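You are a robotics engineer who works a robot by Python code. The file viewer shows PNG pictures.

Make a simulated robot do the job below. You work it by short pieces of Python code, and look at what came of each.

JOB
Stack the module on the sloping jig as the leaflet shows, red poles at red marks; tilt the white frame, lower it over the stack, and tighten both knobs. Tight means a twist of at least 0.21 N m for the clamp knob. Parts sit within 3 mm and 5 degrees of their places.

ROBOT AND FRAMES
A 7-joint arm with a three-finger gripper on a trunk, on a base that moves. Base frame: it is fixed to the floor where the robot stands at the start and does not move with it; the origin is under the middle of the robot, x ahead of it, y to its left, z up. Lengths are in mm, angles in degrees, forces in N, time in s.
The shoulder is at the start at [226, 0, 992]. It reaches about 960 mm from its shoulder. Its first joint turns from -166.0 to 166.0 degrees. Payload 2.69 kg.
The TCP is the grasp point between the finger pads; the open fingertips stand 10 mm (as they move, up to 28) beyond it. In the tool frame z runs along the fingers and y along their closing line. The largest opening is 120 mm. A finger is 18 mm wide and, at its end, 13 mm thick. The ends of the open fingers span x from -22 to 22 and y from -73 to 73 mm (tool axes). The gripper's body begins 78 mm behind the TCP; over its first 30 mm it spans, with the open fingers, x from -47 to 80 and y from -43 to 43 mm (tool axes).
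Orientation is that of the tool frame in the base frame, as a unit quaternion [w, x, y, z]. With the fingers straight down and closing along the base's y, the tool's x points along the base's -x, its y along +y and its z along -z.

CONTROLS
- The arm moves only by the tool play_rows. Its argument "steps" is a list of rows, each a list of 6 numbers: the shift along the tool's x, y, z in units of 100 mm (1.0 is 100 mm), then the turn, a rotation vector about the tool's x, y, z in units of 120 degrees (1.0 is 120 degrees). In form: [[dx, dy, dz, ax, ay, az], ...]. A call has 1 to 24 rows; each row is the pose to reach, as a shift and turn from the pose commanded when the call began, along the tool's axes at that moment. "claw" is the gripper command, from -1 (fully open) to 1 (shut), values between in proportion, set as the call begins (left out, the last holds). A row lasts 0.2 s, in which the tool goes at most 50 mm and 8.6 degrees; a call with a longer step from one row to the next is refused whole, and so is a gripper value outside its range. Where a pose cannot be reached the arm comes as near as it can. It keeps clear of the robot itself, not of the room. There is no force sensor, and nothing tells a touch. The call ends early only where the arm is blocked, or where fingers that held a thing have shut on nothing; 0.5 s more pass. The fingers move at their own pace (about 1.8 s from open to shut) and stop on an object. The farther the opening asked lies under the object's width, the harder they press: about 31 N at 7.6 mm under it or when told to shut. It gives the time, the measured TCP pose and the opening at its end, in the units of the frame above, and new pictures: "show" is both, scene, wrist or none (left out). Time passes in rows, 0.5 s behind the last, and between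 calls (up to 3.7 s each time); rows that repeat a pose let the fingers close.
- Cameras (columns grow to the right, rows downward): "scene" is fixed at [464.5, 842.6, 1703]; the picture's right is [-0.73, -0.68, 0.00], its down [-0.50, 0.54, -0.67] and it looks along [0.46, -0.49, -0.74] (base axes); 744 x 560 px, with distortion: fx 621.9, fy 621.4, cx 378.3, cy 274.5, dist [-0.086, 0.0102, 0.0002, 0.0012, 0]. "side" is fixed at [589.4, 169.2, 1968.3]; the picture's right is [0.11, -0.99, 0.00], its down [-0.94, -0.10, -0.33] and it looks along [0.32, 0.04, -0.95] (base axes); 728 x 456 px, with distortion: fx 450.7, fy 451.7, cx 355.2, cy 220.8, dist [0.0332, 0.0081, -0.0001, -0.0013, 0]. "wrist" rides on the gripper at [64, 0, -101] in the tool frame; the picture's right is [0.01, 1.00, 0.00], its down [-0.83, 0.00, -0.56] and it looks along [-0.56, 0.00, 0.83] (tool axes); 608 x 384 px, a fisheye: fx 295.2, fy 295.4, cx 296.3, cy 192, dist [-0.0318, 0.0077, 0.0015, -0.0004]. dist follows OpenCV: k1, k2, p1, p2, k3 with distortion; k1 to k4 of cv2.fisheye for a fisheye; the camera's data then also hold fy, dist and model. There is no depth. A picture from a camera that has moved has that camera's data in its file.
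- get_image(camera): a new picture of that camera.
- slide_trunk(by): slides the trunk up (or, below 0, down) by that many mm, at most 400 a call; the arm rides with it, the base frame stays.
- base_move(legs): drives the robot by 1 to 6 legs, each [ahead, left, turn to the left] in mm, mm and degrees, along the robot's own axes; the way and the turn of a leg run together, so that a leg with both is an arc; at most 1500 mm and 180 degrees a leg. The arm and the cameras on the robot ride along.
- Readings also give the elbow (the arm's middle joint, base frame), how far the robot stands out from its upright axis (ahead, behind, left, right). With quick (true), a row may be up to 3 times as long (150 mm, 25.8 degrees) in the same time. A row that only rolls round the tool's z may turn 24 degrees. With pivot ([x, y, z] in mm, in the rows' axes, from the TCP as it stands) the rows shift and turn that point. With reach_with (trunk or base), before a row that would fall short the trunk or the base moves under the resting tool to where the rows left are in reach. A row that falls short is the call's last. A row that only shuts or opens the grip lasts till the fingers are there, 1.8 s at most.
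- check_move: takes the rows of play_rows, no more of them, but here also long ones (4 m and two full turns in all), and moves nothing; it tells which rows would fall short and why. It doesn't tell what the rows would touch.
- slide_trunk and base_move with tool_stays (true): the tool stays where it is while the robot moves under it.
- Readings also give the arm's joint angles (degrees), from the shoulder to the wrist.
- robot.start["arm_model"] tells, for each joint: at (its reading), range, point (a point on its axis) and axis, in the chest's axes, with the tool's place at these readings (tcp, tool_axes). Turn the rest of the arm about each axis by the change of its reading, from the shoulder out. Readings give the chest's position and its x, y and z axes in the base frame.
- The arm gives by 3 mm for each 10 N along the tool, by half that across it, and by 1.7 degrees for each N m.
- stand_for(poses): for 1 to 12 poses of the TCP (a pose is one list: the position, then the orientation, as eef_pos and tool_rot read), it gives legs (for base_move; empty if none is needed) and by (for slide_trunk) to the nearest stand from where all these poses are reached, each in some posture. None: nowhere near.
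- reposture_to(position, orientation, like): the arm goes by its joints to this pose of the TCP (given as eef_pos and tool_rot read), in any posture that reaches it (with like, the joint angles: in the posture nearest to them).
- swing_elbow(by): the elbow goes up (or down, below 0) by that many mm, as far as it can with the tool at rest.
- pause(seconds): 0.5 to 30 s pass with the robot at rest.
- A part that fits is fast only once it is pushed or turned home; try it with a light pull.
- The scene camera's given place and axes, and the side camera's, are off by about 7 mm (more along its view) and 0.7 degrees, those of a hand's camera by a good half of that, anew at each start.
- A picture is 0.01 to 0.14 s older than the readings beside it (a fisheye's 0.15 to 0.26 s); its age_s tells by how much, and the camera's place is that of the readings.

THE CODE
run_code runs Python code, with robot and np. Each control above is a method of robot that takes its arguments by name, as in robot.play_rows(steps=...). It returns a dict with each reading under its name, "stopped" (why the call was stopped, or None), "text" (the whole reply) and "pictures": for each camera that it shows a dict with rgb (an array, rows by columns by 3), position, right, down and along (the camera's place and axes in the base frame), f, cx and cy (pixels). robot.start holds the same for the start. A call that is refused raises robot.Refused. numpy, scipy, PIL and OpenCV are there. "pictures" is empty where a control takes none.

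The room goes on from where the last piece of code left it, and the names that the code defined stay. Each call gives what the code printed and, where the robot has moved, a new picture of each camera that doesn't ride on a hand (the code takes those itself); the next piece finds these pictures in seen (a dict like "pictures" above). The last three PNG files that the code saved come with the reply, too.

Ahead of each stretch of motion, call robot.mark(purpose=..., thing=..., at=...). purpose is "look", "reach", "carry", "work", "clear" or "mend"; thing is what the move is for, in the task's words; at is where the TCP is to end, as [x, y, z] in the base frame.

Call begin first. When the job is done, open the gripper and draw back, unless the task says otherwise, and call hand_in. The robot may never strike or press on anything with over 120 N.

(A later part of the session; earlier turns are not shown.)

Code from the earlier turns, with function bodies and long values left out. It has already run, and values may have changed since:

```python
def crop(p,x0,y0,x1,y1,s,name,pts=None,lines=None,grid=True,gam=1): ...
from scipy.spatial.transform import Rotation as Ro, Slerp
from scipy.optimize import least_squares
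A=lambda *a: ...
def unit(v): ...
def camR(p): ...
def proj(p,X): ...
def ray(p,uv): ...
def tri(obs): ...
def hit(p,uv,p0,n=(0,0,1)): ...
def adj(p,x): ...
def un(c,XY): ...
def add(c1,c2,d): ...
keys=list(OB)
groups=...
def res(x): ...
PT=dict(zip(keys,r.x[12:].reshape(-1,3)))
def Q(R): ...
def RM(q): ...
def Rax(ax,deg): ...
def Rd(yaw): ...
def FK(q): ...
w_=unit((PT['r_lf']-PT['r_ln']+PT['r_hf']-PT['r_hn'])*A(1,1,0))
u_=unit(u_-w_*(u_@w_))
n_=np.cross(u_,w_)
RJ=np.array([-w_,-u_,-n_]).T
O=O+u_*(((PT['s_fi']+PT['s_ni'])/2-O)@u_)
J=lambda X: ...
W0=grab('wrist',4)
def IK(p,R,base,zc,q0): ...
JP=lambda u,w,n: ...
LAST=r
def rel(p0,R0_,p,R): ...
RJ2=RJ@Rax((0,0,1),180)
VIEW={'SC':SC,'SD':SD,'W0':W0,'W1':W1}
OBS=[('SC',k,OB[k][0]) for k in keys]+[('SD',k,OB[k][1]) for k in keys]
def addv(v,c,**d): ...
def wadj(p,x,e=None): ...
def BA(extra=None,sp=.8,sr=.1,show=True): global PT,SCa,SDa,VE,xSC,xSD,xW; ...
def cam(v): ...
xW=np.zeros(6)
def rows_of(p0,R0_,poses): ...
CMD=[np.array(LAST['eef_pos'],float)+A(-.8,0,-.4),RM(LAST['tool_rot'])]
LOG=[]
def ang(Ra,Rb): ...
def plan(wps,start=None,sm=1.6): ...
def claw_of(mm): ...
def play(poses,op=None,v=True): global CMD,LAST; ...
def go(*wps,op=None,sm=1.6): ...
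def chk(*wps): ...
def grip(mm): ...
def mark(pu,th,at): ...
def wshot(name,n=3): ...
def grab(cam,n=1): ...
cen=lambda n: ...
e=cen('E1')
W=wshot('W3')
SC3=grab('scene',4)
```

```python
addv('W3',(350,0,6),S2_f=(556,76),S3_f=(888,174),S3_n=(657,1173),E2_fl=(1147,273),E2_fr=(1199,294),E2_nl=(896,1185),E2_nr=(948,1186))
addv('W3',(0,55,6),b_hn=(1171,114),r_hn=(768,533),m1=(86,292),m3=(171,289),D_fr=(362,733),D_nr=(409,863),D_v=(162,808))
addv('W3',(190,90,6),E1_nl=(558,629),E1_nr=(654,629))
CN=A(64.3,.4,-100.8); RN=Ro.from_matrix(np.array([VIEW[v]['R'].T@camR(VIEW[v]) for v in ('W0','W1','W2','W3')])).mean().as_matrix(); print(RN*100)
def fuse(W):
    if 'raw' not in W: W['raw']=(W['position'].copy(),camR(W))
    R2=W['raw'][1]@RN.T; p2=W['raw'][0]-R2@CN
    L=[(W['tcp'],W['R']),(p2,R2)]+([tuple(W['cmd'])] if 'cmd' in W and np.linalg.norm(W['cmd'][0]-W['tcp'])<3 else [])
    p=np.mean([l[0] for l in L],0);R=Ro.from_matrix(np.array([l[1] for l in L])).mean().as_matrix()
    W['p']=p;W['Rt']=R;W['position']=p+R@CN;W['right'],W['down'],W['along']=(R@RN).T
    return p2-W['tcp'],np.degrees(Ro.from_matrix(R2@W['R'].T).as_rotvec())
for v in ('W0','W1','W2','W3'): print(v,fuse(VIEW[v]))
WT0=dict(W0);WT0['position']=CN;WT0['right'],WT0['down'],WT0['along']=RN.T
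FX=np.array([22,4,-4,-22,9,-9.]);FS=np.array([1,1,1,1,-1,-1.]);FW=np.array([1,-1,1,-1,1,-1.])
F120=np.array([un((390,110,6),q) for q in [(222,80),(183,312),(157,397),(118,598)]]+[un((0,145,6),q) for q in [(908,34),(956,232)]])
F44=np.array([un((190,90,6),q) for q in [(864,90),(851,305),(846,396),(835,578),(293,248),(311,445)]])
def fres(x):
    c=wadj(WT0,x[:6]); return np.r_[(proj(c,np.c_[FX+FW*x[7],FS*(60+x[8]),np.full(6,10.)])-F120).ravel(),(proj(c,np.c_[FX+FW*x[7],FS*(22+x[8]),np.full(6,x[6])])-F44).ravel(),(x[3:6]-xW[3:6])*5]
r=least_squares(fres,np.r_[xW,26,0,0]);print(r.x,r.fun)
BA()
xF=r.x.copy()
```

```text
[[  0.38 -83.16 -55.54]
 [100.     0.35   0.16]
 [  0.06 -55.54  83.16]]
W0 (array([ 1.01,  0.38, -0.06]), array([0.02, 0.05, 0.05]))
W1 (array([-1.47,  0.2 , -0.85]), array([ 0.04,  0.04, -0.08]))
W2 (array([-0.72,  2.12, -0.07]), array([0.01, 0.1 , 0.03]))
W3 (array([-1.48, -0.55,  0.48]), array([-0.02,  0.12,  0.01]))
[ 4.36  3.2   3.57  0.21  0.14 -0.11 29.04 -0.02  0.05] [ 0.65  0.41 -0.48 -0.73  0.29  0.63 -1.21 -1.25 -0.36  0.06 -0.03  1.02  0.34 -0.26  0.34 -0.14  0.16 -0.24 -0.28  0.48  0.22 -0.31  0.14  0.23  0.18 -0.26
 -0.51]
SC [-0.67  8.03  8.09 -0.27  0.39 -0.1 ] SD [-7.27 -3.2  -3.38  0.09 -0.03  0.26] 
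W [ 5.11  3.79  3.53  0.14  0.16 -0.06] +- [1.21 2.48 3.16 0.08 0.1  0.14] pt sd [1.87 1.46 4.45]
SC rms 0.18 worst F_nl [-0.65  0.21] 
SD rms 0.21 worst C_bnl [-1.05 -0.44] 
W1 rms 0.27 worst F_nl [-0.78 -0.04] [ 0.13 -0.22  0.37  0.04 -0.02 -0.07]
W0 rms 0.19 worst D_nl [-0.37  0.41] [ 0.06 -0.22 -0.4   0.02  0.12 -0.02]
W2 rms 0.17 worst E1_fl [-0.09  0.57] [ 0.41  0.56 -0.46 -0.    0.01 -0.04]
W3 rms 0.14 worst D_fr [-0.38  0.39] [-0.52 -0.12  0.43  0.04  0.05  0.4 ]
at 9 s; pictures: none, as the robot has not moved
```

```python
def fres(x):
    c=wadj(WT0,x[:6]); return np.r_[(proj(c,np.c_[FX*x[10]+FW*x[7],FS*(60+x[8]),np.full(6,x[9])])-F120).ravel()/.3,(proj(c,np.c_[FX*x[10]+FW*x[7],FS*(22+x[8]),np.full(6,x[6])])-F44).ravel()/.3,(x[3:6]-xW[3:6])/.12,(x[9]-9.8)/.5,(x[6]-27.6)/.5,(x[10]-1)/.02]
r=least_squares(fres,np.r_[xW,26,0,0,10,1]);print(r.x,r.fun*.3, np.sqrt(np.diag(np.linalg.inv(r.jac.T@r.jac)))); xF=r.x.copy()
ex=lambda x,P:np.r_[(x[12:15]-xF[:3])/A(.3,.5,.6),(x[17]-xF[5])/.15]
BA(ex,sp=.7,sr=.17)
def jig():
    global u_,w_,n_,O,RJ,RJ2
    w_=unit((PT['r_lf']-PT['r_ln']+PT['r_hf']-PT['r_hn']+PT['b_lf']-PT['b_ln']+PT['pf_t']-PT['pn_t']+np.cross((0,0,1),PT['b_hn']-PT['b_ln']+PT['r_hn']-PT['r_ln']))*A(1,1,0)); u_=unit(PT['r_hf']+PT['r_hn']-PT['r_lf']-PT['r_ln']); u_=unit(u_-w_*(u_@w_)); n_=np.cross(u_,w_)
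    RJ=np.array([-w_,-u_,-n_]).T;RJ2=RJ@Rax((0,0,1),180)
    O=np.mean([PT[k] for k in ('r_lf','r_ln','r_hf','r_hn')],0); O=O+u_*(((PT['s_fi']+PT['s_ni'])/2-O)@u_)
    print('O',O,'yaw',np.degrees(np.arctan2(w_[1],w_[0])),'slope',np.degrees(np.arcsin(u_[2])))
jig()
for k in keys[:16]+['m3']: print(k,J(PT[k]))
WT=wadj(WT0,xW)
def toolpose(v):
    c=cam(v); R=camR(c)@camR(WT).T; return c['position']-R@WT['position'],R
p,R=toolpose('W3'); print('tool',p-CMD[0],np.degrees(Ro.from_matrix(R@CMD[1].T).as_rotvec()))
for k in [k for k in keys if k[0] in 'ES']: print(k,PT[k],R.T@(PT[k]-p))
print(PT['C_bnl'],PT['C_v'])
for nm,a in [('t1a',(167,318)),('t1b',(148,534)),('t2a',(606,388)),('t2b',(574,584)),('t2c',(517,857)),('t2d',(477,1026)),('t3a',(942,470)),('t3b',(905,646)),('t3c',(839,887)),('t3d',(791,1044))]:
    print(nm,R.T@(hit(cam('W3'),un((350,0,6),a),PT['S%s_f'%nm[1]],np.cross(w_,(0,0,1)))-p))
```

```text
[ 4.89  3.74  3.19  0.26 -0.06 -0.2  28.14  0.01 -0.01  9.26  0.99] [ 0.66  0.51 -0.44 -0.6   0.38  0.58 -1.1  -1.26 -0.37 -0.17 -0.05  0.73  0.23 -0.1   0.27  0.03  0.11 -0.25 -0.3   0.51  0.22 -0.31  0.16  0.22  0.29 -0.56
 -0.35 -0.32  0.32 -0.1 ] [0.3  0.35 0.45 0.12 0.11 0.05 0.37 0.06 0.11 0.37 0.  ]
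SC [-1.29  7.54  8.18 -0.27  0.39 -0.05] SD [-7.14 -3.35 -3.35  0.1  -0.02  0.32] 
W [ 4.9   3.74  3.2   0.13  0.18 -0.13] +- [0.29 0.47 0.57 0.1  0.1  0.1 ] pt sd [1.28 1.07 1.4 ]
SC rms 0.18 worst F_nl [-0.65  0.21] 
SD rms 0.21 worst C_bnl [-1.04 -0.45] 
W1 rms 0.26 worst F_nl [-0.75 -0.05] [-0.02 -0.14  0.28  0.06 -0.01 -0.09]
W0 rms 0.19 worst D_nl [-0.39  0.41] [ 0.17 -0.2  -0.14  0.05  0.16 -0.05]
W2 rms 0.17 worst E1_fl [-0.07  0.57] [ 0.35  0.48 -0.48  0.02  0.   -0.06]
W3 rms 0.14 worst D_fr [-0.39  0.38] [-0.44 -0.13  0.28  0.04  0.09  0.4 ]
O [976.03 252.69 846.04] yaw -4.588114980686167 slope 21.144903499976003
r_lf [-38.74 118.03   0.04]
r_ln [ -38.85 -117.69   -0.04]
r_hn [ 230.83 -117.94    0.01]
r_hf [230.69 117.6   -0.01]
b_lf [-65.07  98.15 -16.13]
b_ln [-65.06 -98.38 -16.15]
b_hn [ 196.76  -98.42 -117.38]
m2 [56.79 81.96 17.46]
m4 [117.42  82.23  16.78]
s_fo [-14.27  71.22  58.97]
s_fi [-0.28 70.83 58.57]
s_ni [  0.28 -70.29  56.38]
s_no [-13.55 -71.16  58.45]
pf_t [ 71.34 104.09 113.47]
pn_t [  71.1  -103.53  112.21]
m1 [ 26.42 -82.39  16.4 ]
m3 [ 87.3  -82.59  16.46]
tool [-2.13  0.03  0.07] [ 0.03 -0.02  0.48]
E1_fl [918.62 -57.94 894.38] [77.48 -3.87 90.72]
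E1_fr [918.53 -69.88 894.35] [78.25  8.04 90.75]
E1_nr [771.04 -59.39 894.38] [-69.62   8.16  90.66]
E1_nl [771.84 -46.96 894.44] [-69.72  -4.29  90.61]
E2_fl [ 902.05 -262.9   894.44] [ 75.66 201.75  90.57]
E2_fr [ 901.39 -274.9   894.41] [ 75.86 213.76  90.59]
E2_nr [ 754.13 -263.24  894.43] [-71.86 212.7   90.52]
E2_nl [ 754.91 -251.25  894.35] [-71.94 200.69  90.59]
S1_f [ 913.89 -114.69  893.02] [76.83 53.07 92.05]
S2_f [ 910.04 -164.42  893.03] [ 76.56 102.94  92.02]
S3_f [ 905.98 -213.86  893.04] [ 76.05 152.55  91.98]
S1_n [ 767.   -102.81  893.01] [-70.53  51.76  92.01]
S2_n [ 763.03 -152.86  893.04] [-70.9  101.96  91.95]
S3_n [ 759.6  -202.29  893.  ] [-70.78 151.51  91.98]
[866.17 725.27 797.16] [872.46 650.82 887.49]
t1a [42.81 52.78 71.73]
t1b [20.31 52.59 71.33]
t2a [ 42.11 102.65  71.95]
t2b [ 19.69 102.46  72.04]
t2c [-13.55 102.19  72.34]
t2d [-35.83 102.    72.03]
t3a [ 41.43 152.26  72.05]
t3b [ 18.92 152.07  71.94]
t3c [-13.84 151.8   72.32]
t3d [-36.64 151.61  71.99]
at 9 s; pictures: none, as the robot has not moved
```

```python
for nm,uv,x in [('knuckle out',(157,193),12),('in',(197.5,187),12),('top',(180,177.5),12),('padend',(211,183),9),('tipback',(209,138),9),('back',(187,177),9)]: print(nm,hit(WT,uv,A(x,0,0),(1,0,0)))
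e=cen('E1'); g=A(e[0]+2.0,e[1],e[2]+6); Rg=Rd(-185.0)
mark('reach','first end plate',g)
go((g+A(0,0,45),Rg,20),(g,Rg,14),op=28)
grip(0)
W=wshot('W4'); fuse(W); crop(W,100,0,520,300,3.5,'a.png')
```

```text
knuckle out [ 12.   -37.8  -29.87]
in [ 12.   -24.85 -26.37]
top [ 12.   -32.92 -20.55]
padend [  9.   -22.64 -19.22]
tipback [  9.   -33.58  19.23]
back [  9.  -32.7 -15.2]
t 11.0 rows 7 cmd [847.01 -58.54 900.39] err [ 0.39 -0.26  1.21] rot [-0.12 -0.11 -0.16] open 27.6 q [ 95. 104. -80. 103. -74.  96.  15.] chest 991.7
t 12.0 rows 1 cmd [847.01 -58.54 900.39] err [ 0.39 -0.16  1.11] rot [-0.12 -0.11 -0.04] open 12.1 q [ 95. 104. -80. 103. -74.  96.  15.] chest 991.7
W4 cam in cmd [  63.1    -1.55 -101.01] in read [ 62.9   -1.53 -99.77]
at 12 s; pictures: scene, side, a.png
```

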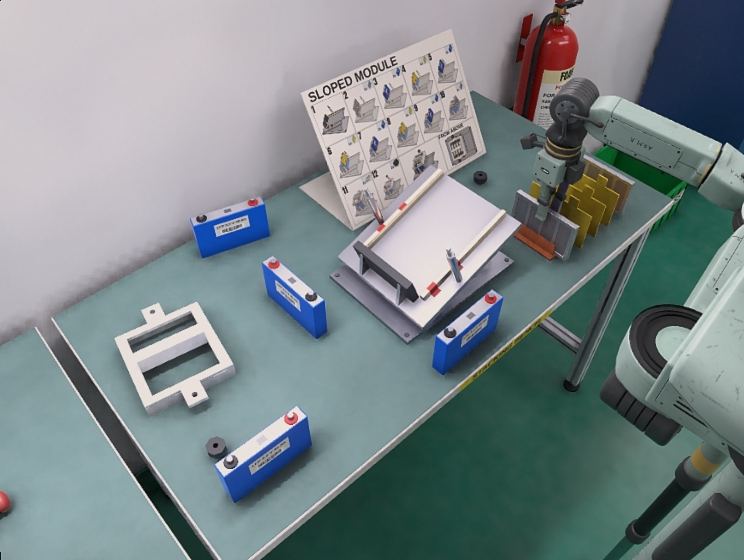

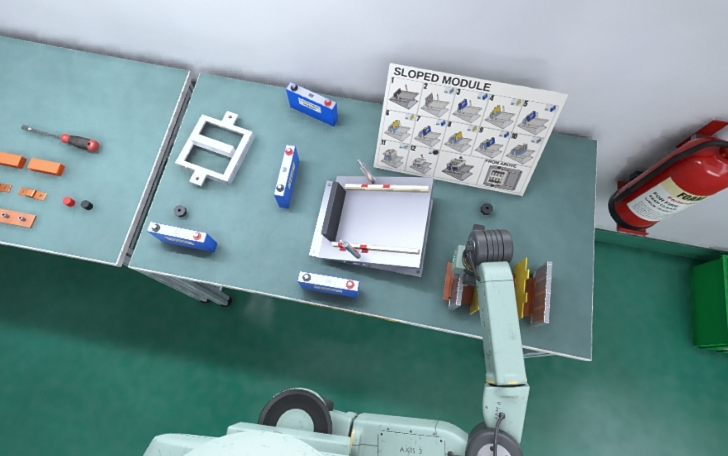

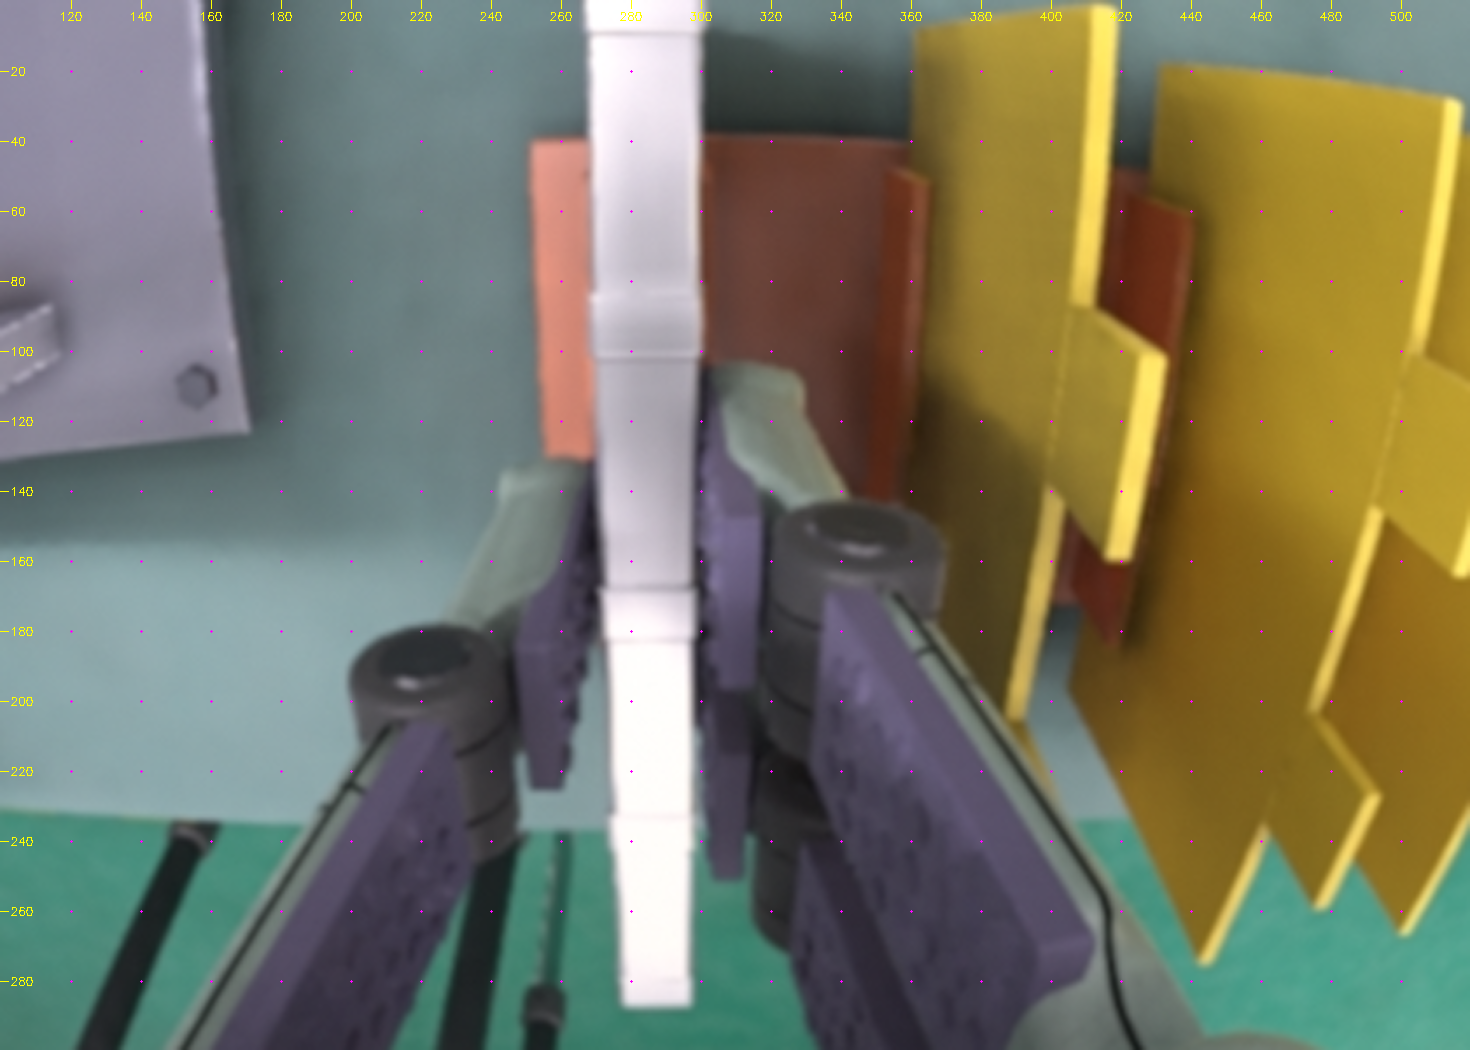

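```python
c=(100,0,3.5)
addv('W4',c,b_hn=(196,385),S1_f=(1104,6),S2_f=(1454,99),S2_n=(1204,965),S3_n=(1404,935),E1_nl=(621,1007),E1_nr=(693,1007))
BA(ex,sp=.7,sr=.17); jig()
def terr(v):
    p,R=toolpose(v); C=VIEW[v]['cmd']; print(v,'tool-cmd',p-C[0],np.degrees(Ro.from_matrix(R@C[1].T).as_rotvec())); return p,R
for v in ('W2','W3','W4'): p,R=terr(v)
print('plate in tool',R.T@(cen('E1')-p))
z=(R.T@(cen('E1')-p))[2]
for a in [(587,32),(702,32),(646,292),(646,357),(602,590),(697,590),(650,640),(621,1007),(693,1007)]: print(a,hit(WT,un(c,a),z))
for a,x in [((545,648),9),((594,461),9),((726,512),22),((701,365),22)]: print(hit(WT,un(c,a),A(x,0,0),(1,0,0)))
```

```text
SC [-1.43  6.77  8.04 -0.24  0.39 -0.02] SD [-7.15 -3.38 -4.12  0.11 -0.03  0.34] 
W [ 4.88  3.71  3.16  0.16  0.2  -0.09] +- [0.29 0.47 0.57 0.1  0.1  0.1 ] pt sd [1.19 1.   1.32]
SC rms 0.19 worst F_nl [-0.64  0.21] 
SD rms 0.21 worst C_bnl [-1.03 -0.46] 
W1 rms 0.27 worst F_nl [-0.74 -0.04] [-0.02 -0.19  0.34  0.03 -0.04 -0.05]
W0 rms 0.20 worst D_nl [-0.41  0.41] [ 0.26 -0.16 -0.1   0.03  0.11 -0.  ]
W2 rms 0.17 worst E1_fl [-0.06  0.53] [ 0.16  0.57 -0.31  0.    0.04 -0.01]
W3 rms 0.17 worst E1_nl [ 0.44 -0.01] [-0.52  0.12  0.29  0.14  0.14  0.45]
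W4 rms 0.16 worst E1_nl [-0.45  0.  ] [ 0.15 -0.3  -0.24 -0.39 -0.13 -0.25]
O [975.7  253.09 846.42] yaw -4.556784013204878 slope 21.11477686086524
W2 tool-cmd [-0.64  1.32  0.97] [-0.12  0.08  0.06]
W3 tool-cmd [-2.2   0.38  0.13] [ 0.09 -0.    0.51]
W4 tool-cmd [ 0.46 -0.2  -0.11] [-0.5  -0.28 -0.26]
plate in tool [-2.65 -0.45  5.67]
(587, 32) [63.89 -4.49  5.67]
(702, 32) [63.76  6.71  5.67]
(646, 292) [36.16  1.22  5.67]
(646, 357) [29.    1.18  5.67]
(602, 590) [ 0.71 -4.28  5.67]
(697, 590) [0.76 6.86 5.67]
(650, 640) [-6.16  1.28  5.67]
(621, 1007) [-77.1   -4.68   5.67]
(693, 1007) [-76.88   7.2    5.67]
[  9.    -7.43 -20.27]
[ 9.   -6.54 25.69]
[ 22.     8.93 -18.64]
[22.    7.31 26.38]
at 12 s; pictures: none, as the robot has not moved
```

```python
OBS=[o for o in OBS if not(o[0]=='W4' and o[1].startswith('E1'))]
ex=lambda x,P:np.r_[(x[12:15]-A(4.8,3.3,3.2))/A(.3,.5,.6),(x[17]-xF[5])/.15]
addv('W4',c,t1a=(1153,355),t1b=(1118,561),t2c=(1374,795),t2d=(1322,910))
addv('W3',(350,0,6),t1a=(167,318),t1b=(148,533),t2c=(517,858),t2d=(477,1025))
BA(ex,sp=.8,sr=.25); jig()
for v in ('W2','W3','W4'): p,R=terr(v)
print('plate in tool',R.T@(cen('E1')-p))
for l in LOG:
    ch=np.array(l[5]); t,T,_=FK(np.array(l[4])); Rc=np.array(LAST['chest axes']).T
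    print('FK-cmd',Rc@t+ch-l[0][0],np.degrees(Ro.from_matrix(Rc@T@l[0][1].T).as_rotvec()),'read-cmd',l[1]-l[0][0],ch)
for v in ('W2','W3','W4'): print(fuse(VIEW[v]))
print(LAST['text'])
```

```text
SC [-1.69  7.01  7.58 -0.26  0.39  0.01] SD [-6.88 -3.11 -4.17  0.1  -0.01  0.37] 
W [ 4.8   3.33  3.22  0.12  0.2  -0.12] +- [0.29 0.47 0.57 0.12 0.12 0.11] pt sd [1.24 1.06 1.35]
SC rms 0.19 worst F_nl [-0.65  0.21] 
SD rms 0.21 worst C_bnl [-1.03 -0.47] 
W1 rms 0.26 worst F_nl [-0.75 -0.05] [-0.02 -0.12  0.37  0.05 -0.01 -0.04]
W0 rms 0.20 worst D_nl [-0.4   0.42] [ 0.4  -0.19 -0.07  0.06  0.15 -0.  ]
W2 rms 0.17 worst E1_fl [-0.06  0.55] [ 0.16  0.57 -0.36  0.03  0.03 -0.01]
W3 rms 0.15 worst D_fr [-0.4   0.35] [-0.64  0.42  0.31  0.11  0.13  0.45]
W4 rms 0.08 worst S3_n [-0.15 -0.09] [ 0.14 -0.76 -0.29 -0.28 -0.06 -0.25]
O [975.64 253.39 846.15] yaw -4.535699395836308 slope 21.119563609796373
W2 tool-cmd [-0.74  1.59  0.67] [-0.13  0.08  0.09]
W3 tool-cmd [-2.08  0.68 -0.09] [0.07 0.02 0.54]
W4 tool-cmd [ 0.57 -0.4  -0.3 ] [-0.37 -0.18 -0.24]
plate in tool [-2.68 -0.97  5.75]
FK-cmd [-1.46 -0.78  1.17] [-0.23  0.14  0.23] read-cmd [-0.7 -0.1  2. ] [386.5 262.9 992.2]
FK-cmd [-2.57 -2.03 -1.31] [-0.1  -0.17  0.01] read-cmd [-1.46  1.01 -0.7 ] [386.5 262.8 991.8]
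FK-cmd [-0.11 -1.43  0.11] [-0.12 -0.21 -0.1 ] read-cmd [ 0.39 -0.26  1.21] [386.6 262.8 991.7]
FK-cmd [-0.11 -1.33  0.11] [-0.12 -0.21 -0.  ] read-cmd [ 0.39 -0.16  1.11] [386.6 262.9 991.7]
(array([-0.72,  2.12, -0.07]), array([0.01, 0.1 , 0.03]))
(array([-1.48, -0.55,  0.48]), array([-0.02,  0.12,  0.01]))
(array([-0.98,  1.97, -1.19]), array([ 0.04, -0.15,  0.12]))
t: 12.0
eef_pos: [847.4, -58.7, 901.5]
tool_rot: [0.001, 0.999, -0.044, 0.001]
opening: 12.1
joint angles: [94.9, 104.0, -79.7, 103.0, -74.1, 96.4, 14.9]
elbow: [490.9, -85.2, 1090.4]
joints allow a turn about the tool's z of: [80.0, -190.0]
trunk travel left (down, up): [-569.0, 44.0]
robot x, y, heading: [260.9, 262.7, -0.5]
stands out: [676.0, 306.0, 306.0, 414.0]
chest position: [386.6, 262.9, 991.7]
chest axes: [[1.0, -0.0069, 0.0], [0.0069, 1.0, 0.0], [0.0, 0.0, 1.0]]
at 12 s; pictures: none, as the robot has not moved
```

```python
mark('carry','first end plate',JP(6,2.7,97))
g=CMD[0].copy();Rg=CMD[1]
wps=[(g+A(0,0,45),Rg,18),(g+A(0,0,125),Rg,35),(A(930,-10,1076),Rd(-184.6),40),(JP(150,2.7,146),RJ2@Rax((1,0,0),0),40),(JP(20,2.7,123),RJ2,30)]
chk(*wps)
```

```text
every row is in reach
at 12 s; pictures: scene, side
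```

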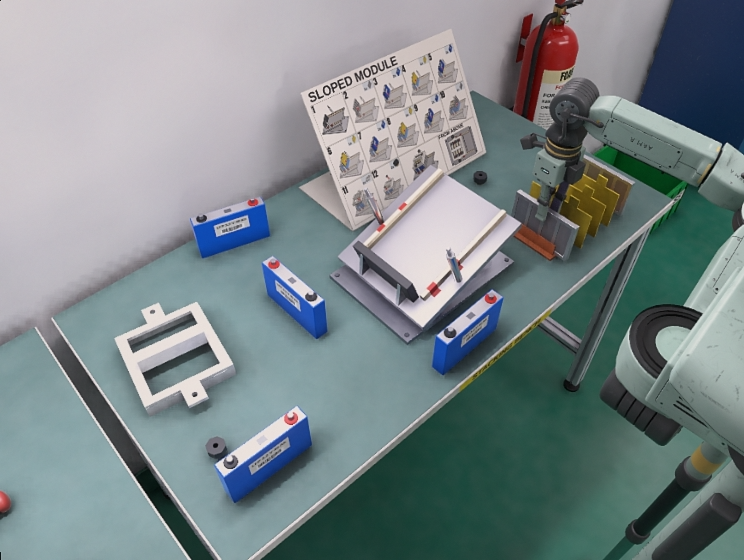

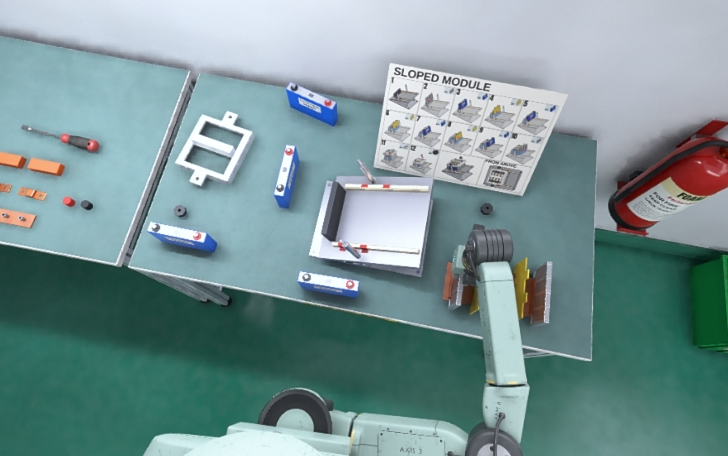

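```python
go(*wps)
W=wshot('W5'); fuse(W)
def seg(a,b,n=12): return np.linspace(a,b,n)
def box(c,R,d):
    L=[]
    for i in range(3):
        for s1 in(-1,1):
            for s2 in(-1,1):
                a=np.zeros(3);a[(i+1)%3]=s1;a[(i+2)%3]=s2;b=a.copy();a[i]=-1;b[i]=1
                L.append(seg(c+R@(a*d/2),c+R@(b*d/2)))
    return L
def jiglines():
    L=[seg(JP(u,-71,58),JP(u,71,58)) for u in(0,-14)]+[seg(JP(0,w,58),JP(-14,w,58)) for w in(-71,71)]+[seg(JP(0,-71,0),JP(0,71,0))]
    for s in(-1,1): L+=[seg(JP(3,s*76,0),JP(225,s*76,0)),seg(JP(3,s*86,16.5),JP(225,s*86,16.5)),seg(JP(71.2,s*103.8,0),JP(71.2,s*103.8,113)),seg(JP(-38.8,s*117.8,0),JP(230.8,s*117.8,0))]
    return L
def over(p,L): return [proj(p,l) for l in L]
crop(W,0,0,608,340,2.5,'a.png',lines=over(cam('W5'),jiglines()),grid=False)
crop(W,0,0,608,340,2.5,'b.png',gam=1.6)
```

```text
t 14.5 rows 19 cmd [980.36 278.75 968.1 ] err [ -50.46 -277.95  102.2 ] rot [19.11 -1.49 -0.06] open 0.0 q [ 75. 117. -72.  79. -67. 112.  17.] chest 992.6
STOPPED t: 14.5
eef_pos: [929.9, 0.8, 1070.3]
tool_rot: [0.017, 0.999, -0.04, -0.001]
opening: 0.0
joint angles: [74.7, 116.7, -71.9, 79.3, -67.4, 111.5, 17.0]
elbow: [601.9, -35.1, 1165.4]
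joints allow a turn about the tool's z of: [0.0, -190.0]
trunk travel left (down, up): [-570.0, 44.0]
robot x, y, heading: [260.9, 262.7, -0.5]
stands out: [759.0, 306.0, 306.0, 369.0]
chest position: [387.8, 262.9, 992.6]
chest axes: [[1.0, -0.0069, -0.0001], [0.0069, 1.0, -0.0001], [0.0001, 0.0001, 1.0]]
stopped in row 10: the held thing left the tool; the commanded pose is now the measured one
Traceback (most recent call last):
  File "code23", line 2, in <module>
    go(*wps)
    ~~^^^^^^
  File "code12", line 28, in go
    def go(*wps,op=None,sm=1.6): return play(plan(wps,sm=sm),op)
                                        ~~~~^^^^^^^^^^^^^^^^^^^^
  File "code12", line 26, in play
    if r['stopped']: print('STOPPED',r['text']); raise RuntimeError('stopped')
                                                 ^^^^^^^^^^^^^^^^^^^^^^^^^^^^^
RuntimeError: stopped
at 15 s; pictures: scene, side
```

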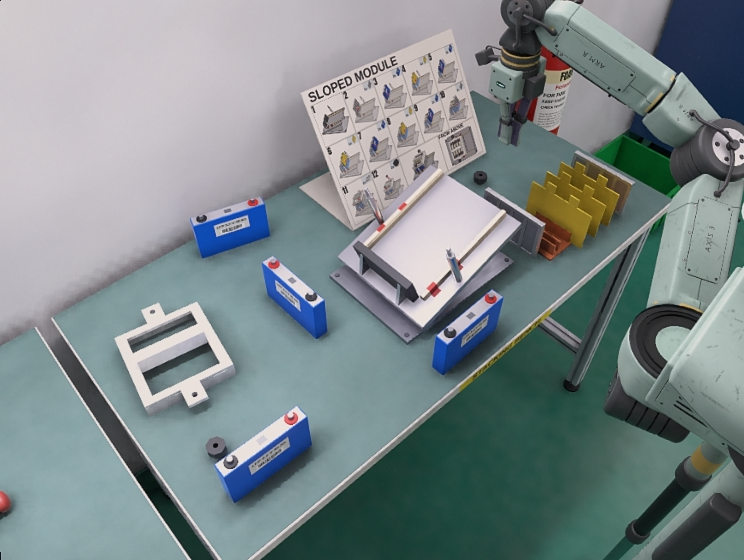

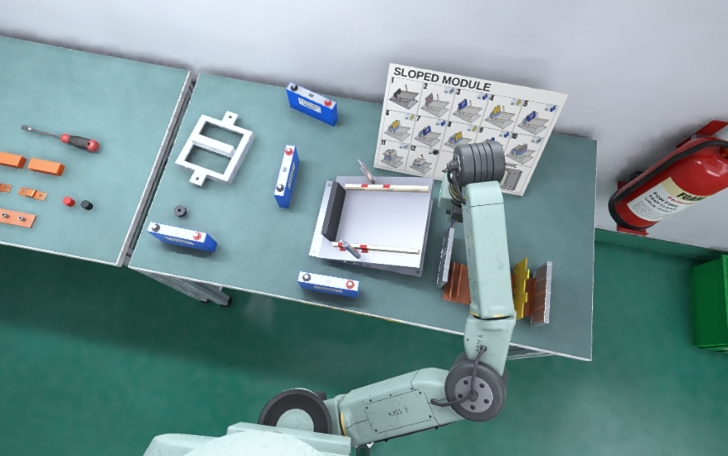

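```python
CMD=[np.array(LAST['eef_pos'],float),RM(LAST['tool_rot'])]
W=wshot('W5'); fuse(W)
crop(W,0,0,608,340,2.5,'a.png')
S5=grab('scene',4);D5=grab('side',4)
crop(S5,465,150,625,275,8,'b.png'); crop(D5,415,205,495,315,9,'c.png')
```

```text
wrist noise 14.825365211531432
W5 cam in cmd [  62.86   -3.81 -101.23] in read [  62.86   -3.81 -101.23]
at 15 s; pictures: a.png, b.png, c.png
```

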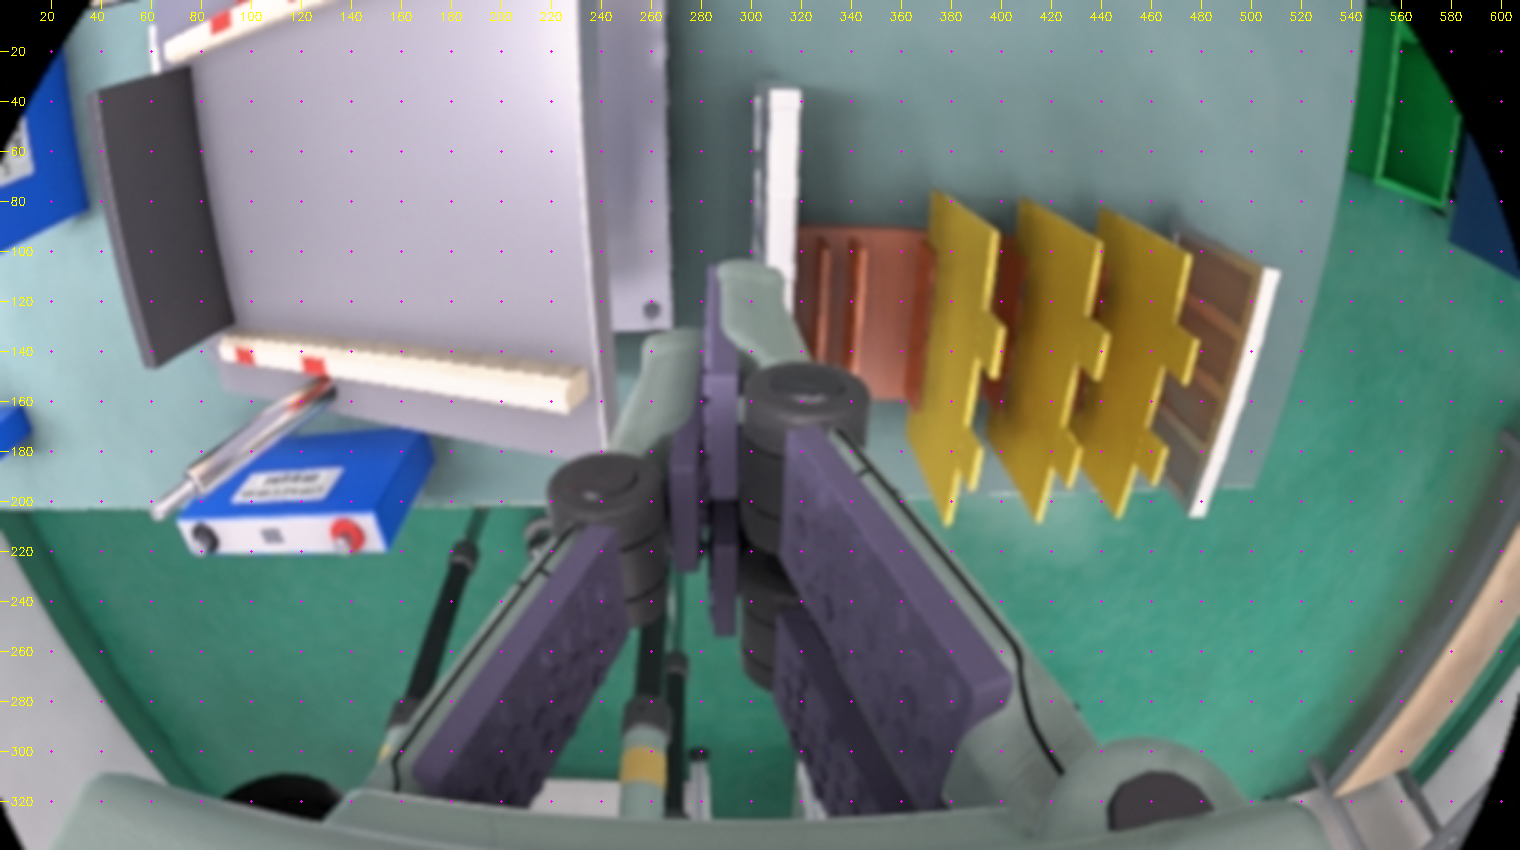

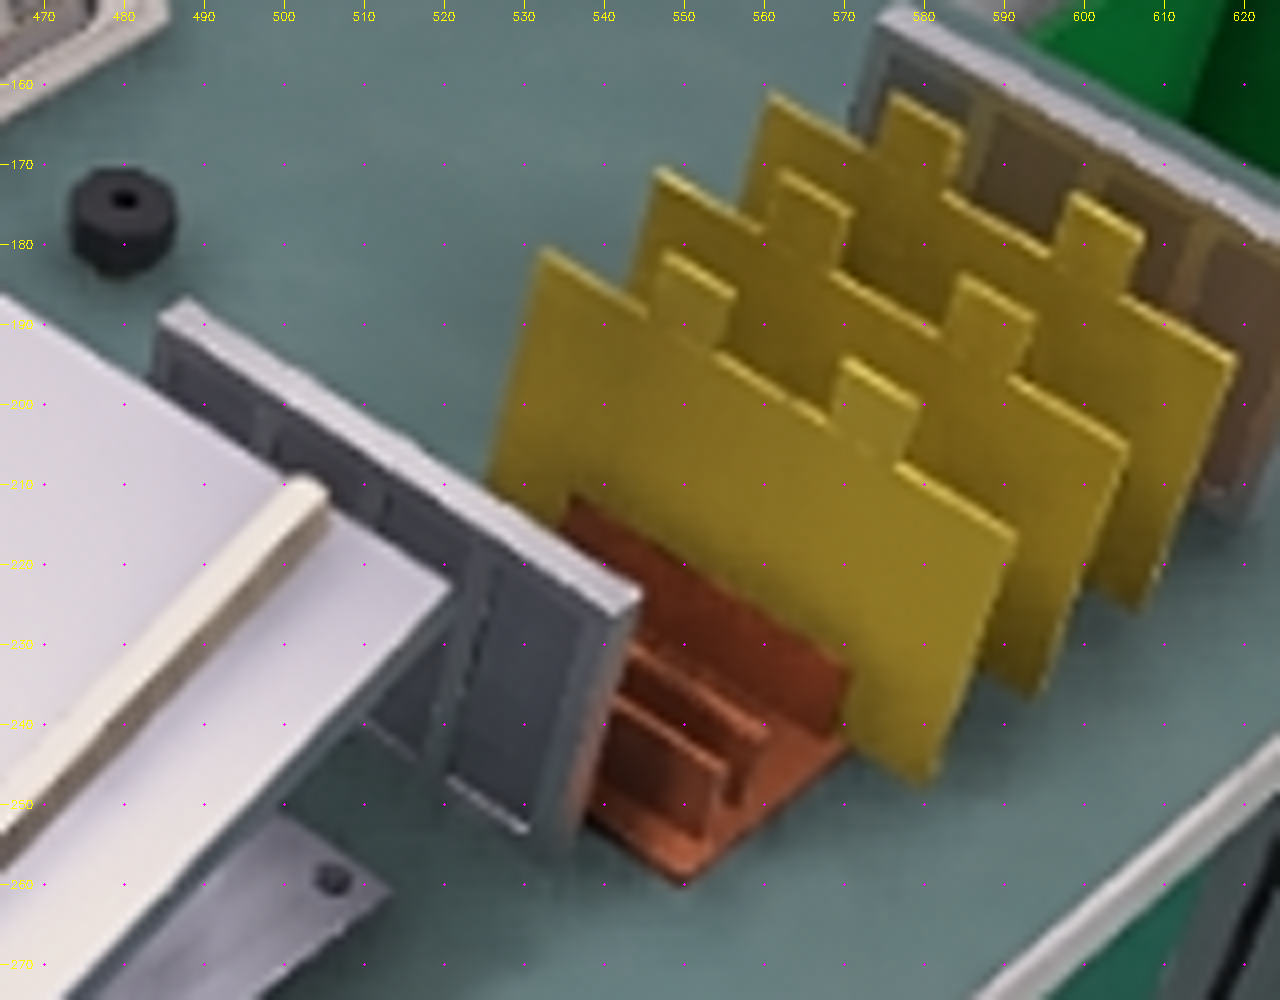

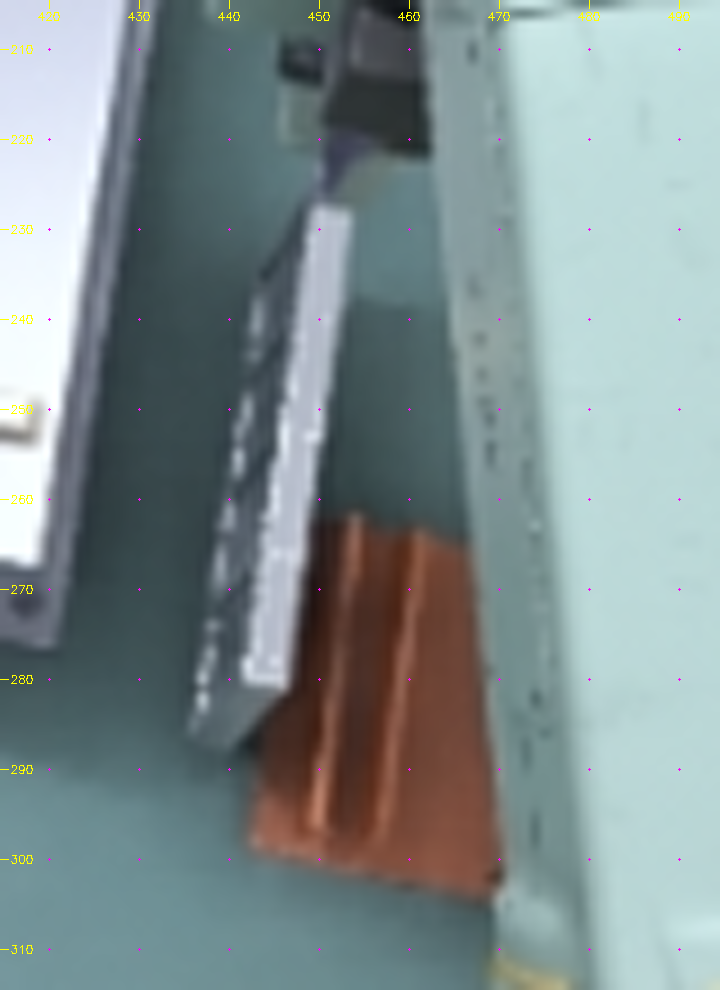

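```python
crop(W,25,0,245,225,5.5,'a.png',gam=1.3); crop(W,240,25,520,220,5,'b.png')
```

```text
at 15 s; pictures: a.png, b.png
```

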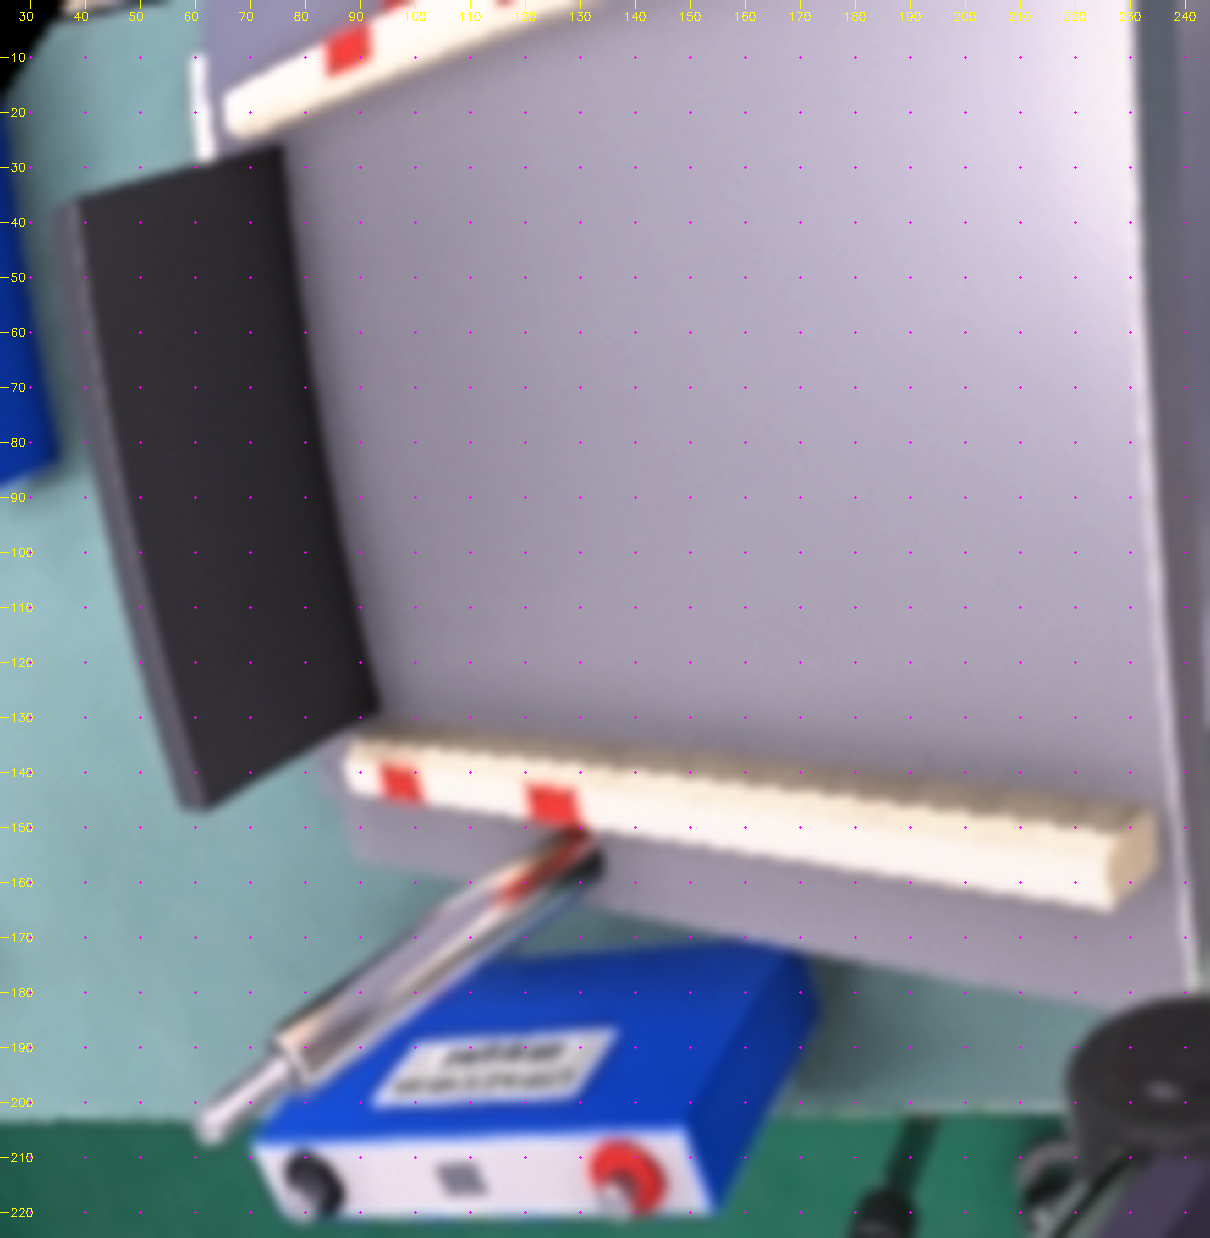

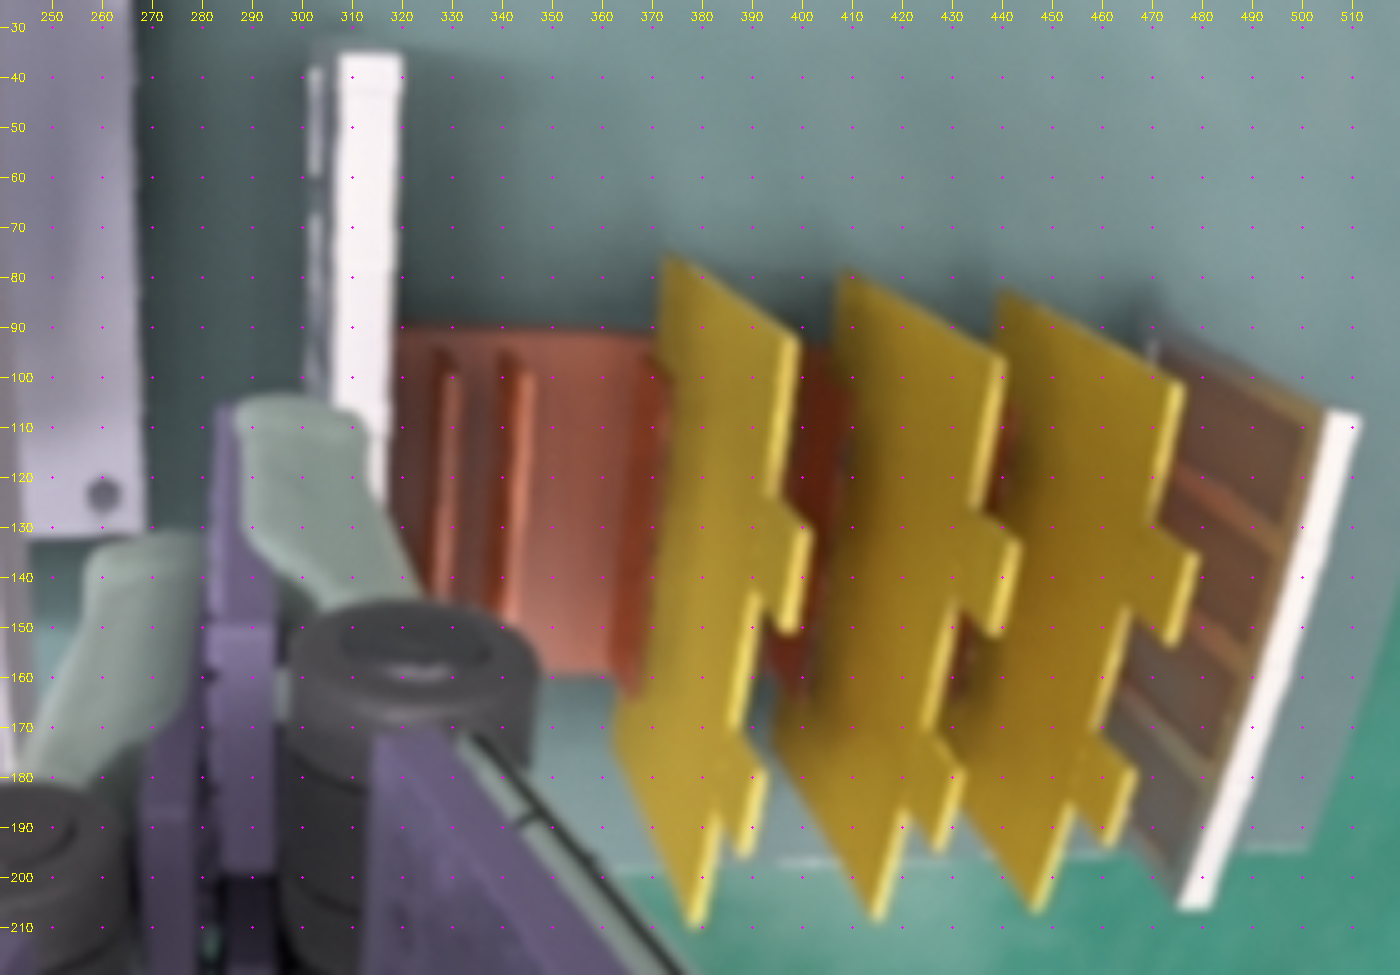

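```python
c=(240,25,5)
for a,x in [((216,407),22),((212,560),22),((212,628),22),((209,830),4)]: print(hit(WT,un(c,a),A(x,0,0),(1,0,0)),WT['position'])
addv('W5',c,b_hn=(104,495),S1_f=(790,337),S2_f=(999,357),S3_f=(1177,383),S1_n=(695,927),S2_n=(877,921),S3_n=(1036,912),E2_fl=(1329,409),E2_fr=(1362,417),E2_nl=(1177,909),E2_nr=(1210,909),t1a=(803,529),t1b=(787,634),t2c=(958,768),t2d=(938,851),G_fl=(339,53),G_fr=(402,54))
addv('W5',(25,0,5.5),m2=(348,50),m1=(402,784),m3=(553,806),s_fi=(77,198),s_ni=(206,812),pn_t=(208,1131),D_fl=(249,1143),D_fr=(686,1125),D_nr=(716,1217),D_v=(461,1179))
addv('SC',(465,150,8),G_fl=(158,316),G_fr=(186,298),G_nr=(643,595),G_nl=(614,615))
addv('SD',(415,205,9),G_fl=(311,204),G_fr=(353,208),G_nr=(287,689),G_nl=(242,683))
groups.append(['G_fl','G_fr','G_nl','G_nr']); groups.append(['s_fi','s_ni']);groups.append(['pf_t','pn_t'])
ex=lambda x,P:np.r_[(x[12:15]-A(4.8,3.7,3.2))/A(.3,.4,.6),(x[17]-xF[5])/.15]
BA(ex,sp=.9,sr=.25); jig(); WT=wadj(WT0,xW)
for v in ('W2','W3','W4','W5'): p,R=terr(v)
for k in ('G_fl','G_fr','G_nl','G_nr'): print(k,PT[k])
for k in keys[7:16]+['m3']: print(k,J(PT[k]))
c=(25,0,5.5)
print('shoulder',J(hit(cam('W5'),un(c,(290,1060)),PT['pn_t'],w_)))
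for a in [(281,145),(381,711),(700,762),(1145,806)]: print('floor',J(hit(cam('W5'),un(c,a),O,n_)))
```

```text
[22.   -0.13 23.08] [  59.43    5.32 -100.22]
[ 22.     1.02 -11.43] [  59.43    5.32 -100.22]
[ 22.     1.46 -21.76] [  59.43    5.32 -100.22]
[  4.     0.71 -16.  ] [  59.43    5.32 -100.22]
SC [-2.04  6.64  7.56 -0.23  0.37  0.01] SD [-7.1  -1.42 -3.59  0.03 -0.02  0.36] 
W [ 4.8   3.64  3.13  0.19  0.23 -0.09] +- [0.29 0.39 0.57 0.11 0.12 0.1 ] pt sd [1.21 1.03 1.33]
SC rms 0.19 worst F_nl [-0.62  0.21] 
SD rms 0.50 worst G_fl [ 0.82 -3.82] 
W1 rms 0.28 worst F_nl [-0.79 -0.06] [-0.09 -0.15  0.45  0.03 -0.07 -0.03]
W0 rms 0.20 worst D_nl [-0.38  0.42] [ 0.6  -0.16 -0.06  0.03  0.09  0.02]
W2 rms 0.17 worst E1_fl [0.   0.56] [-0.11  0.85 -0.41 -0.02  0.03 -0.  ]
W3 rms 0.16 worst D_fr [-0.62  0.32] [-0.55  0.79  0.58  0.15  0.1   0.52]
W4 rms 0.11 worst t2d [-0.2   0.06] [ 0.34 -0.41 -0.33 -0.2  -0.11 -0.16]
W5 rms 0.23 worst t1b [ 0.13 -0.82] [-0.04 -0.93 -0.23 -0.25 -0.16 -0.22]
O [975.64 253.44 846.5 ] yaw -4.548011519424974 slope 21.124818713550198
W2 tool-cmd [-0.87  1.45  0.91] [-0.18  0.1   0.1 ]
W3 tool-cmd [-2.27  1.01  0.39] [ 0.14 -0.02  0.6 ]
W4 tool-cmd [ 0.48 -0.06 -0.13] [-0.27 -0.23 -0.14]
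W5 tool-cmd [-0.13  0.17 -0.31] [-0.32 -0.15 -0.22]
G_fl [973.48 -26.08 887.33]
G_fr [972.66 -37.73 887.31]
G_nl [826.13 -12.91 887.33]
G_nr [825.39 -24.62 887.3 ]
m2 [56.68 82.15 16.68]
m4 [117.14  82.14  16.67]
s_fo [-14.4   71.08  58.95]
s_fi [-0.08 71.39 57.36]
s_ni [  0.08 -70.78  57.43]
s_no [-13.68 -71.22  58.53]
pf_t [ 71.03 104.39 112.6 ]
pn_t [  71.1  -104.28  112.52]
m1 [ 26.24 -82.43  16.57]
m3 [ 86.96 -82.57  16.7 ]
shoulder [  69.14 -104.28   88.13]
floor [-2.88 71.35  0.  ]
floor [ -2.63 -72.4   -0.  ]
floor [118.35 -77.63   0.  ]
floor [224.55 -75.62  -0.  ]
at 15 s; pictures: none, as the robot has not moved
```

```python
OBS=[o for o in OBS if not(o[0]=='SD' and o[1] in('G_fl','G_fr'))]
BA(ex,sp=.9,sr=.25); jig(); WT=wadj(WT0,xW)
e=cen('G'); d=PT['G_fl']+PT['G_fr']-PT['G_nl']-PT['G_nr']; yaw=np.degrees(np.arctan2(d[1],d[0])); print(e,yaw)
g=e+A(0,0,-3);Rg=Rd(yaw-180)
mark('mend','first end plate',g)
go((g+A(0,0,70),Rg,35),(g+A(0,0,42),Rg,16),op=36)
W=wshot('W6'); fuse(W)
crop(W,100,0,520,300,3.5,'a.png',lines=over(WT,[seg(A(-74,y,39),A(74,y,39)) for y in(-6,6)]))
```

```text
SC [-1.87  6.73  7.21 -0.25  0.37  0.01] SD [-6.57 -1.62 -3.75  0.04  0.01  0.37] 
W [ 4.8   3.63  3.11  0.18  0.22 -0.09] +- [0.29 0.39 0.57 0.11 0.12 0.1 ] pt sd [1.21 1.03 1.33]
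SC rms 0.19 worst F_nl [-0.63  0.21] 
SD rms 0.22 worst C_bnl [-1.05 -0.49] 
W1 rms 0.27 worst F_nl [-0.78 -0.06] [-0.08 -0.15  0.43  0.03 -0.06 -0.02]
W0 rms 0.19 worst D_nl [-0.38  0.42] [ 0.6  -0.14 -0.05  0.04  0.1   0.02]
W2 rms 0.17 worst E1_fl [-0.01  0.55] [-0.15  0.89 -0.42 -0.02  0.04  0.01]
W3 rms 0.16 worst D_fr [-0.62  0.32] [-0.54  0.81  0.58  0.15  0.11  0.52]
W4 rms 0.11 worst t2d [-0.19  0.06] [ 0.32 -0.39 -0.28 -0.2  -0.1  -0.16]
W5 rms 0.22 worst t1b [ 0.1 -0.8] [-0.   -1.08 -0.25 -0.24 -0.15 -0.22]
O [975.48 253.54 846.65] yaw -4.534510502483644 slope 21.108297654074786
[899.38 -25.17 887.91] -5.252221734862546
t 16.7 rows 7 cmd [899.38 -25.17 926.91] err [0.92 1.17 1.99] rot [-0.56  0.26  0.21] open 36.0 q [ 85. 105. -78.  97. -74. 100.  20.] chest 992.6
wrist noise 17.4170592904788
W6 cam in cmd [  64.46   -3.59 -102.69] in read [  63.3    -1.08 -100.94]
Traceback (most recent call last):
  File "code27", line 9, in <module>
    crop(W,100,0,520,300,3.5,'a.png',lines=over(WT,[seg(A(-74,y,39),A(74,y,39)) for y in(-6,6)]))
                                           ^^^^
NameError: name 'over' is not defined
at 17 s; pictures: scene, side
```

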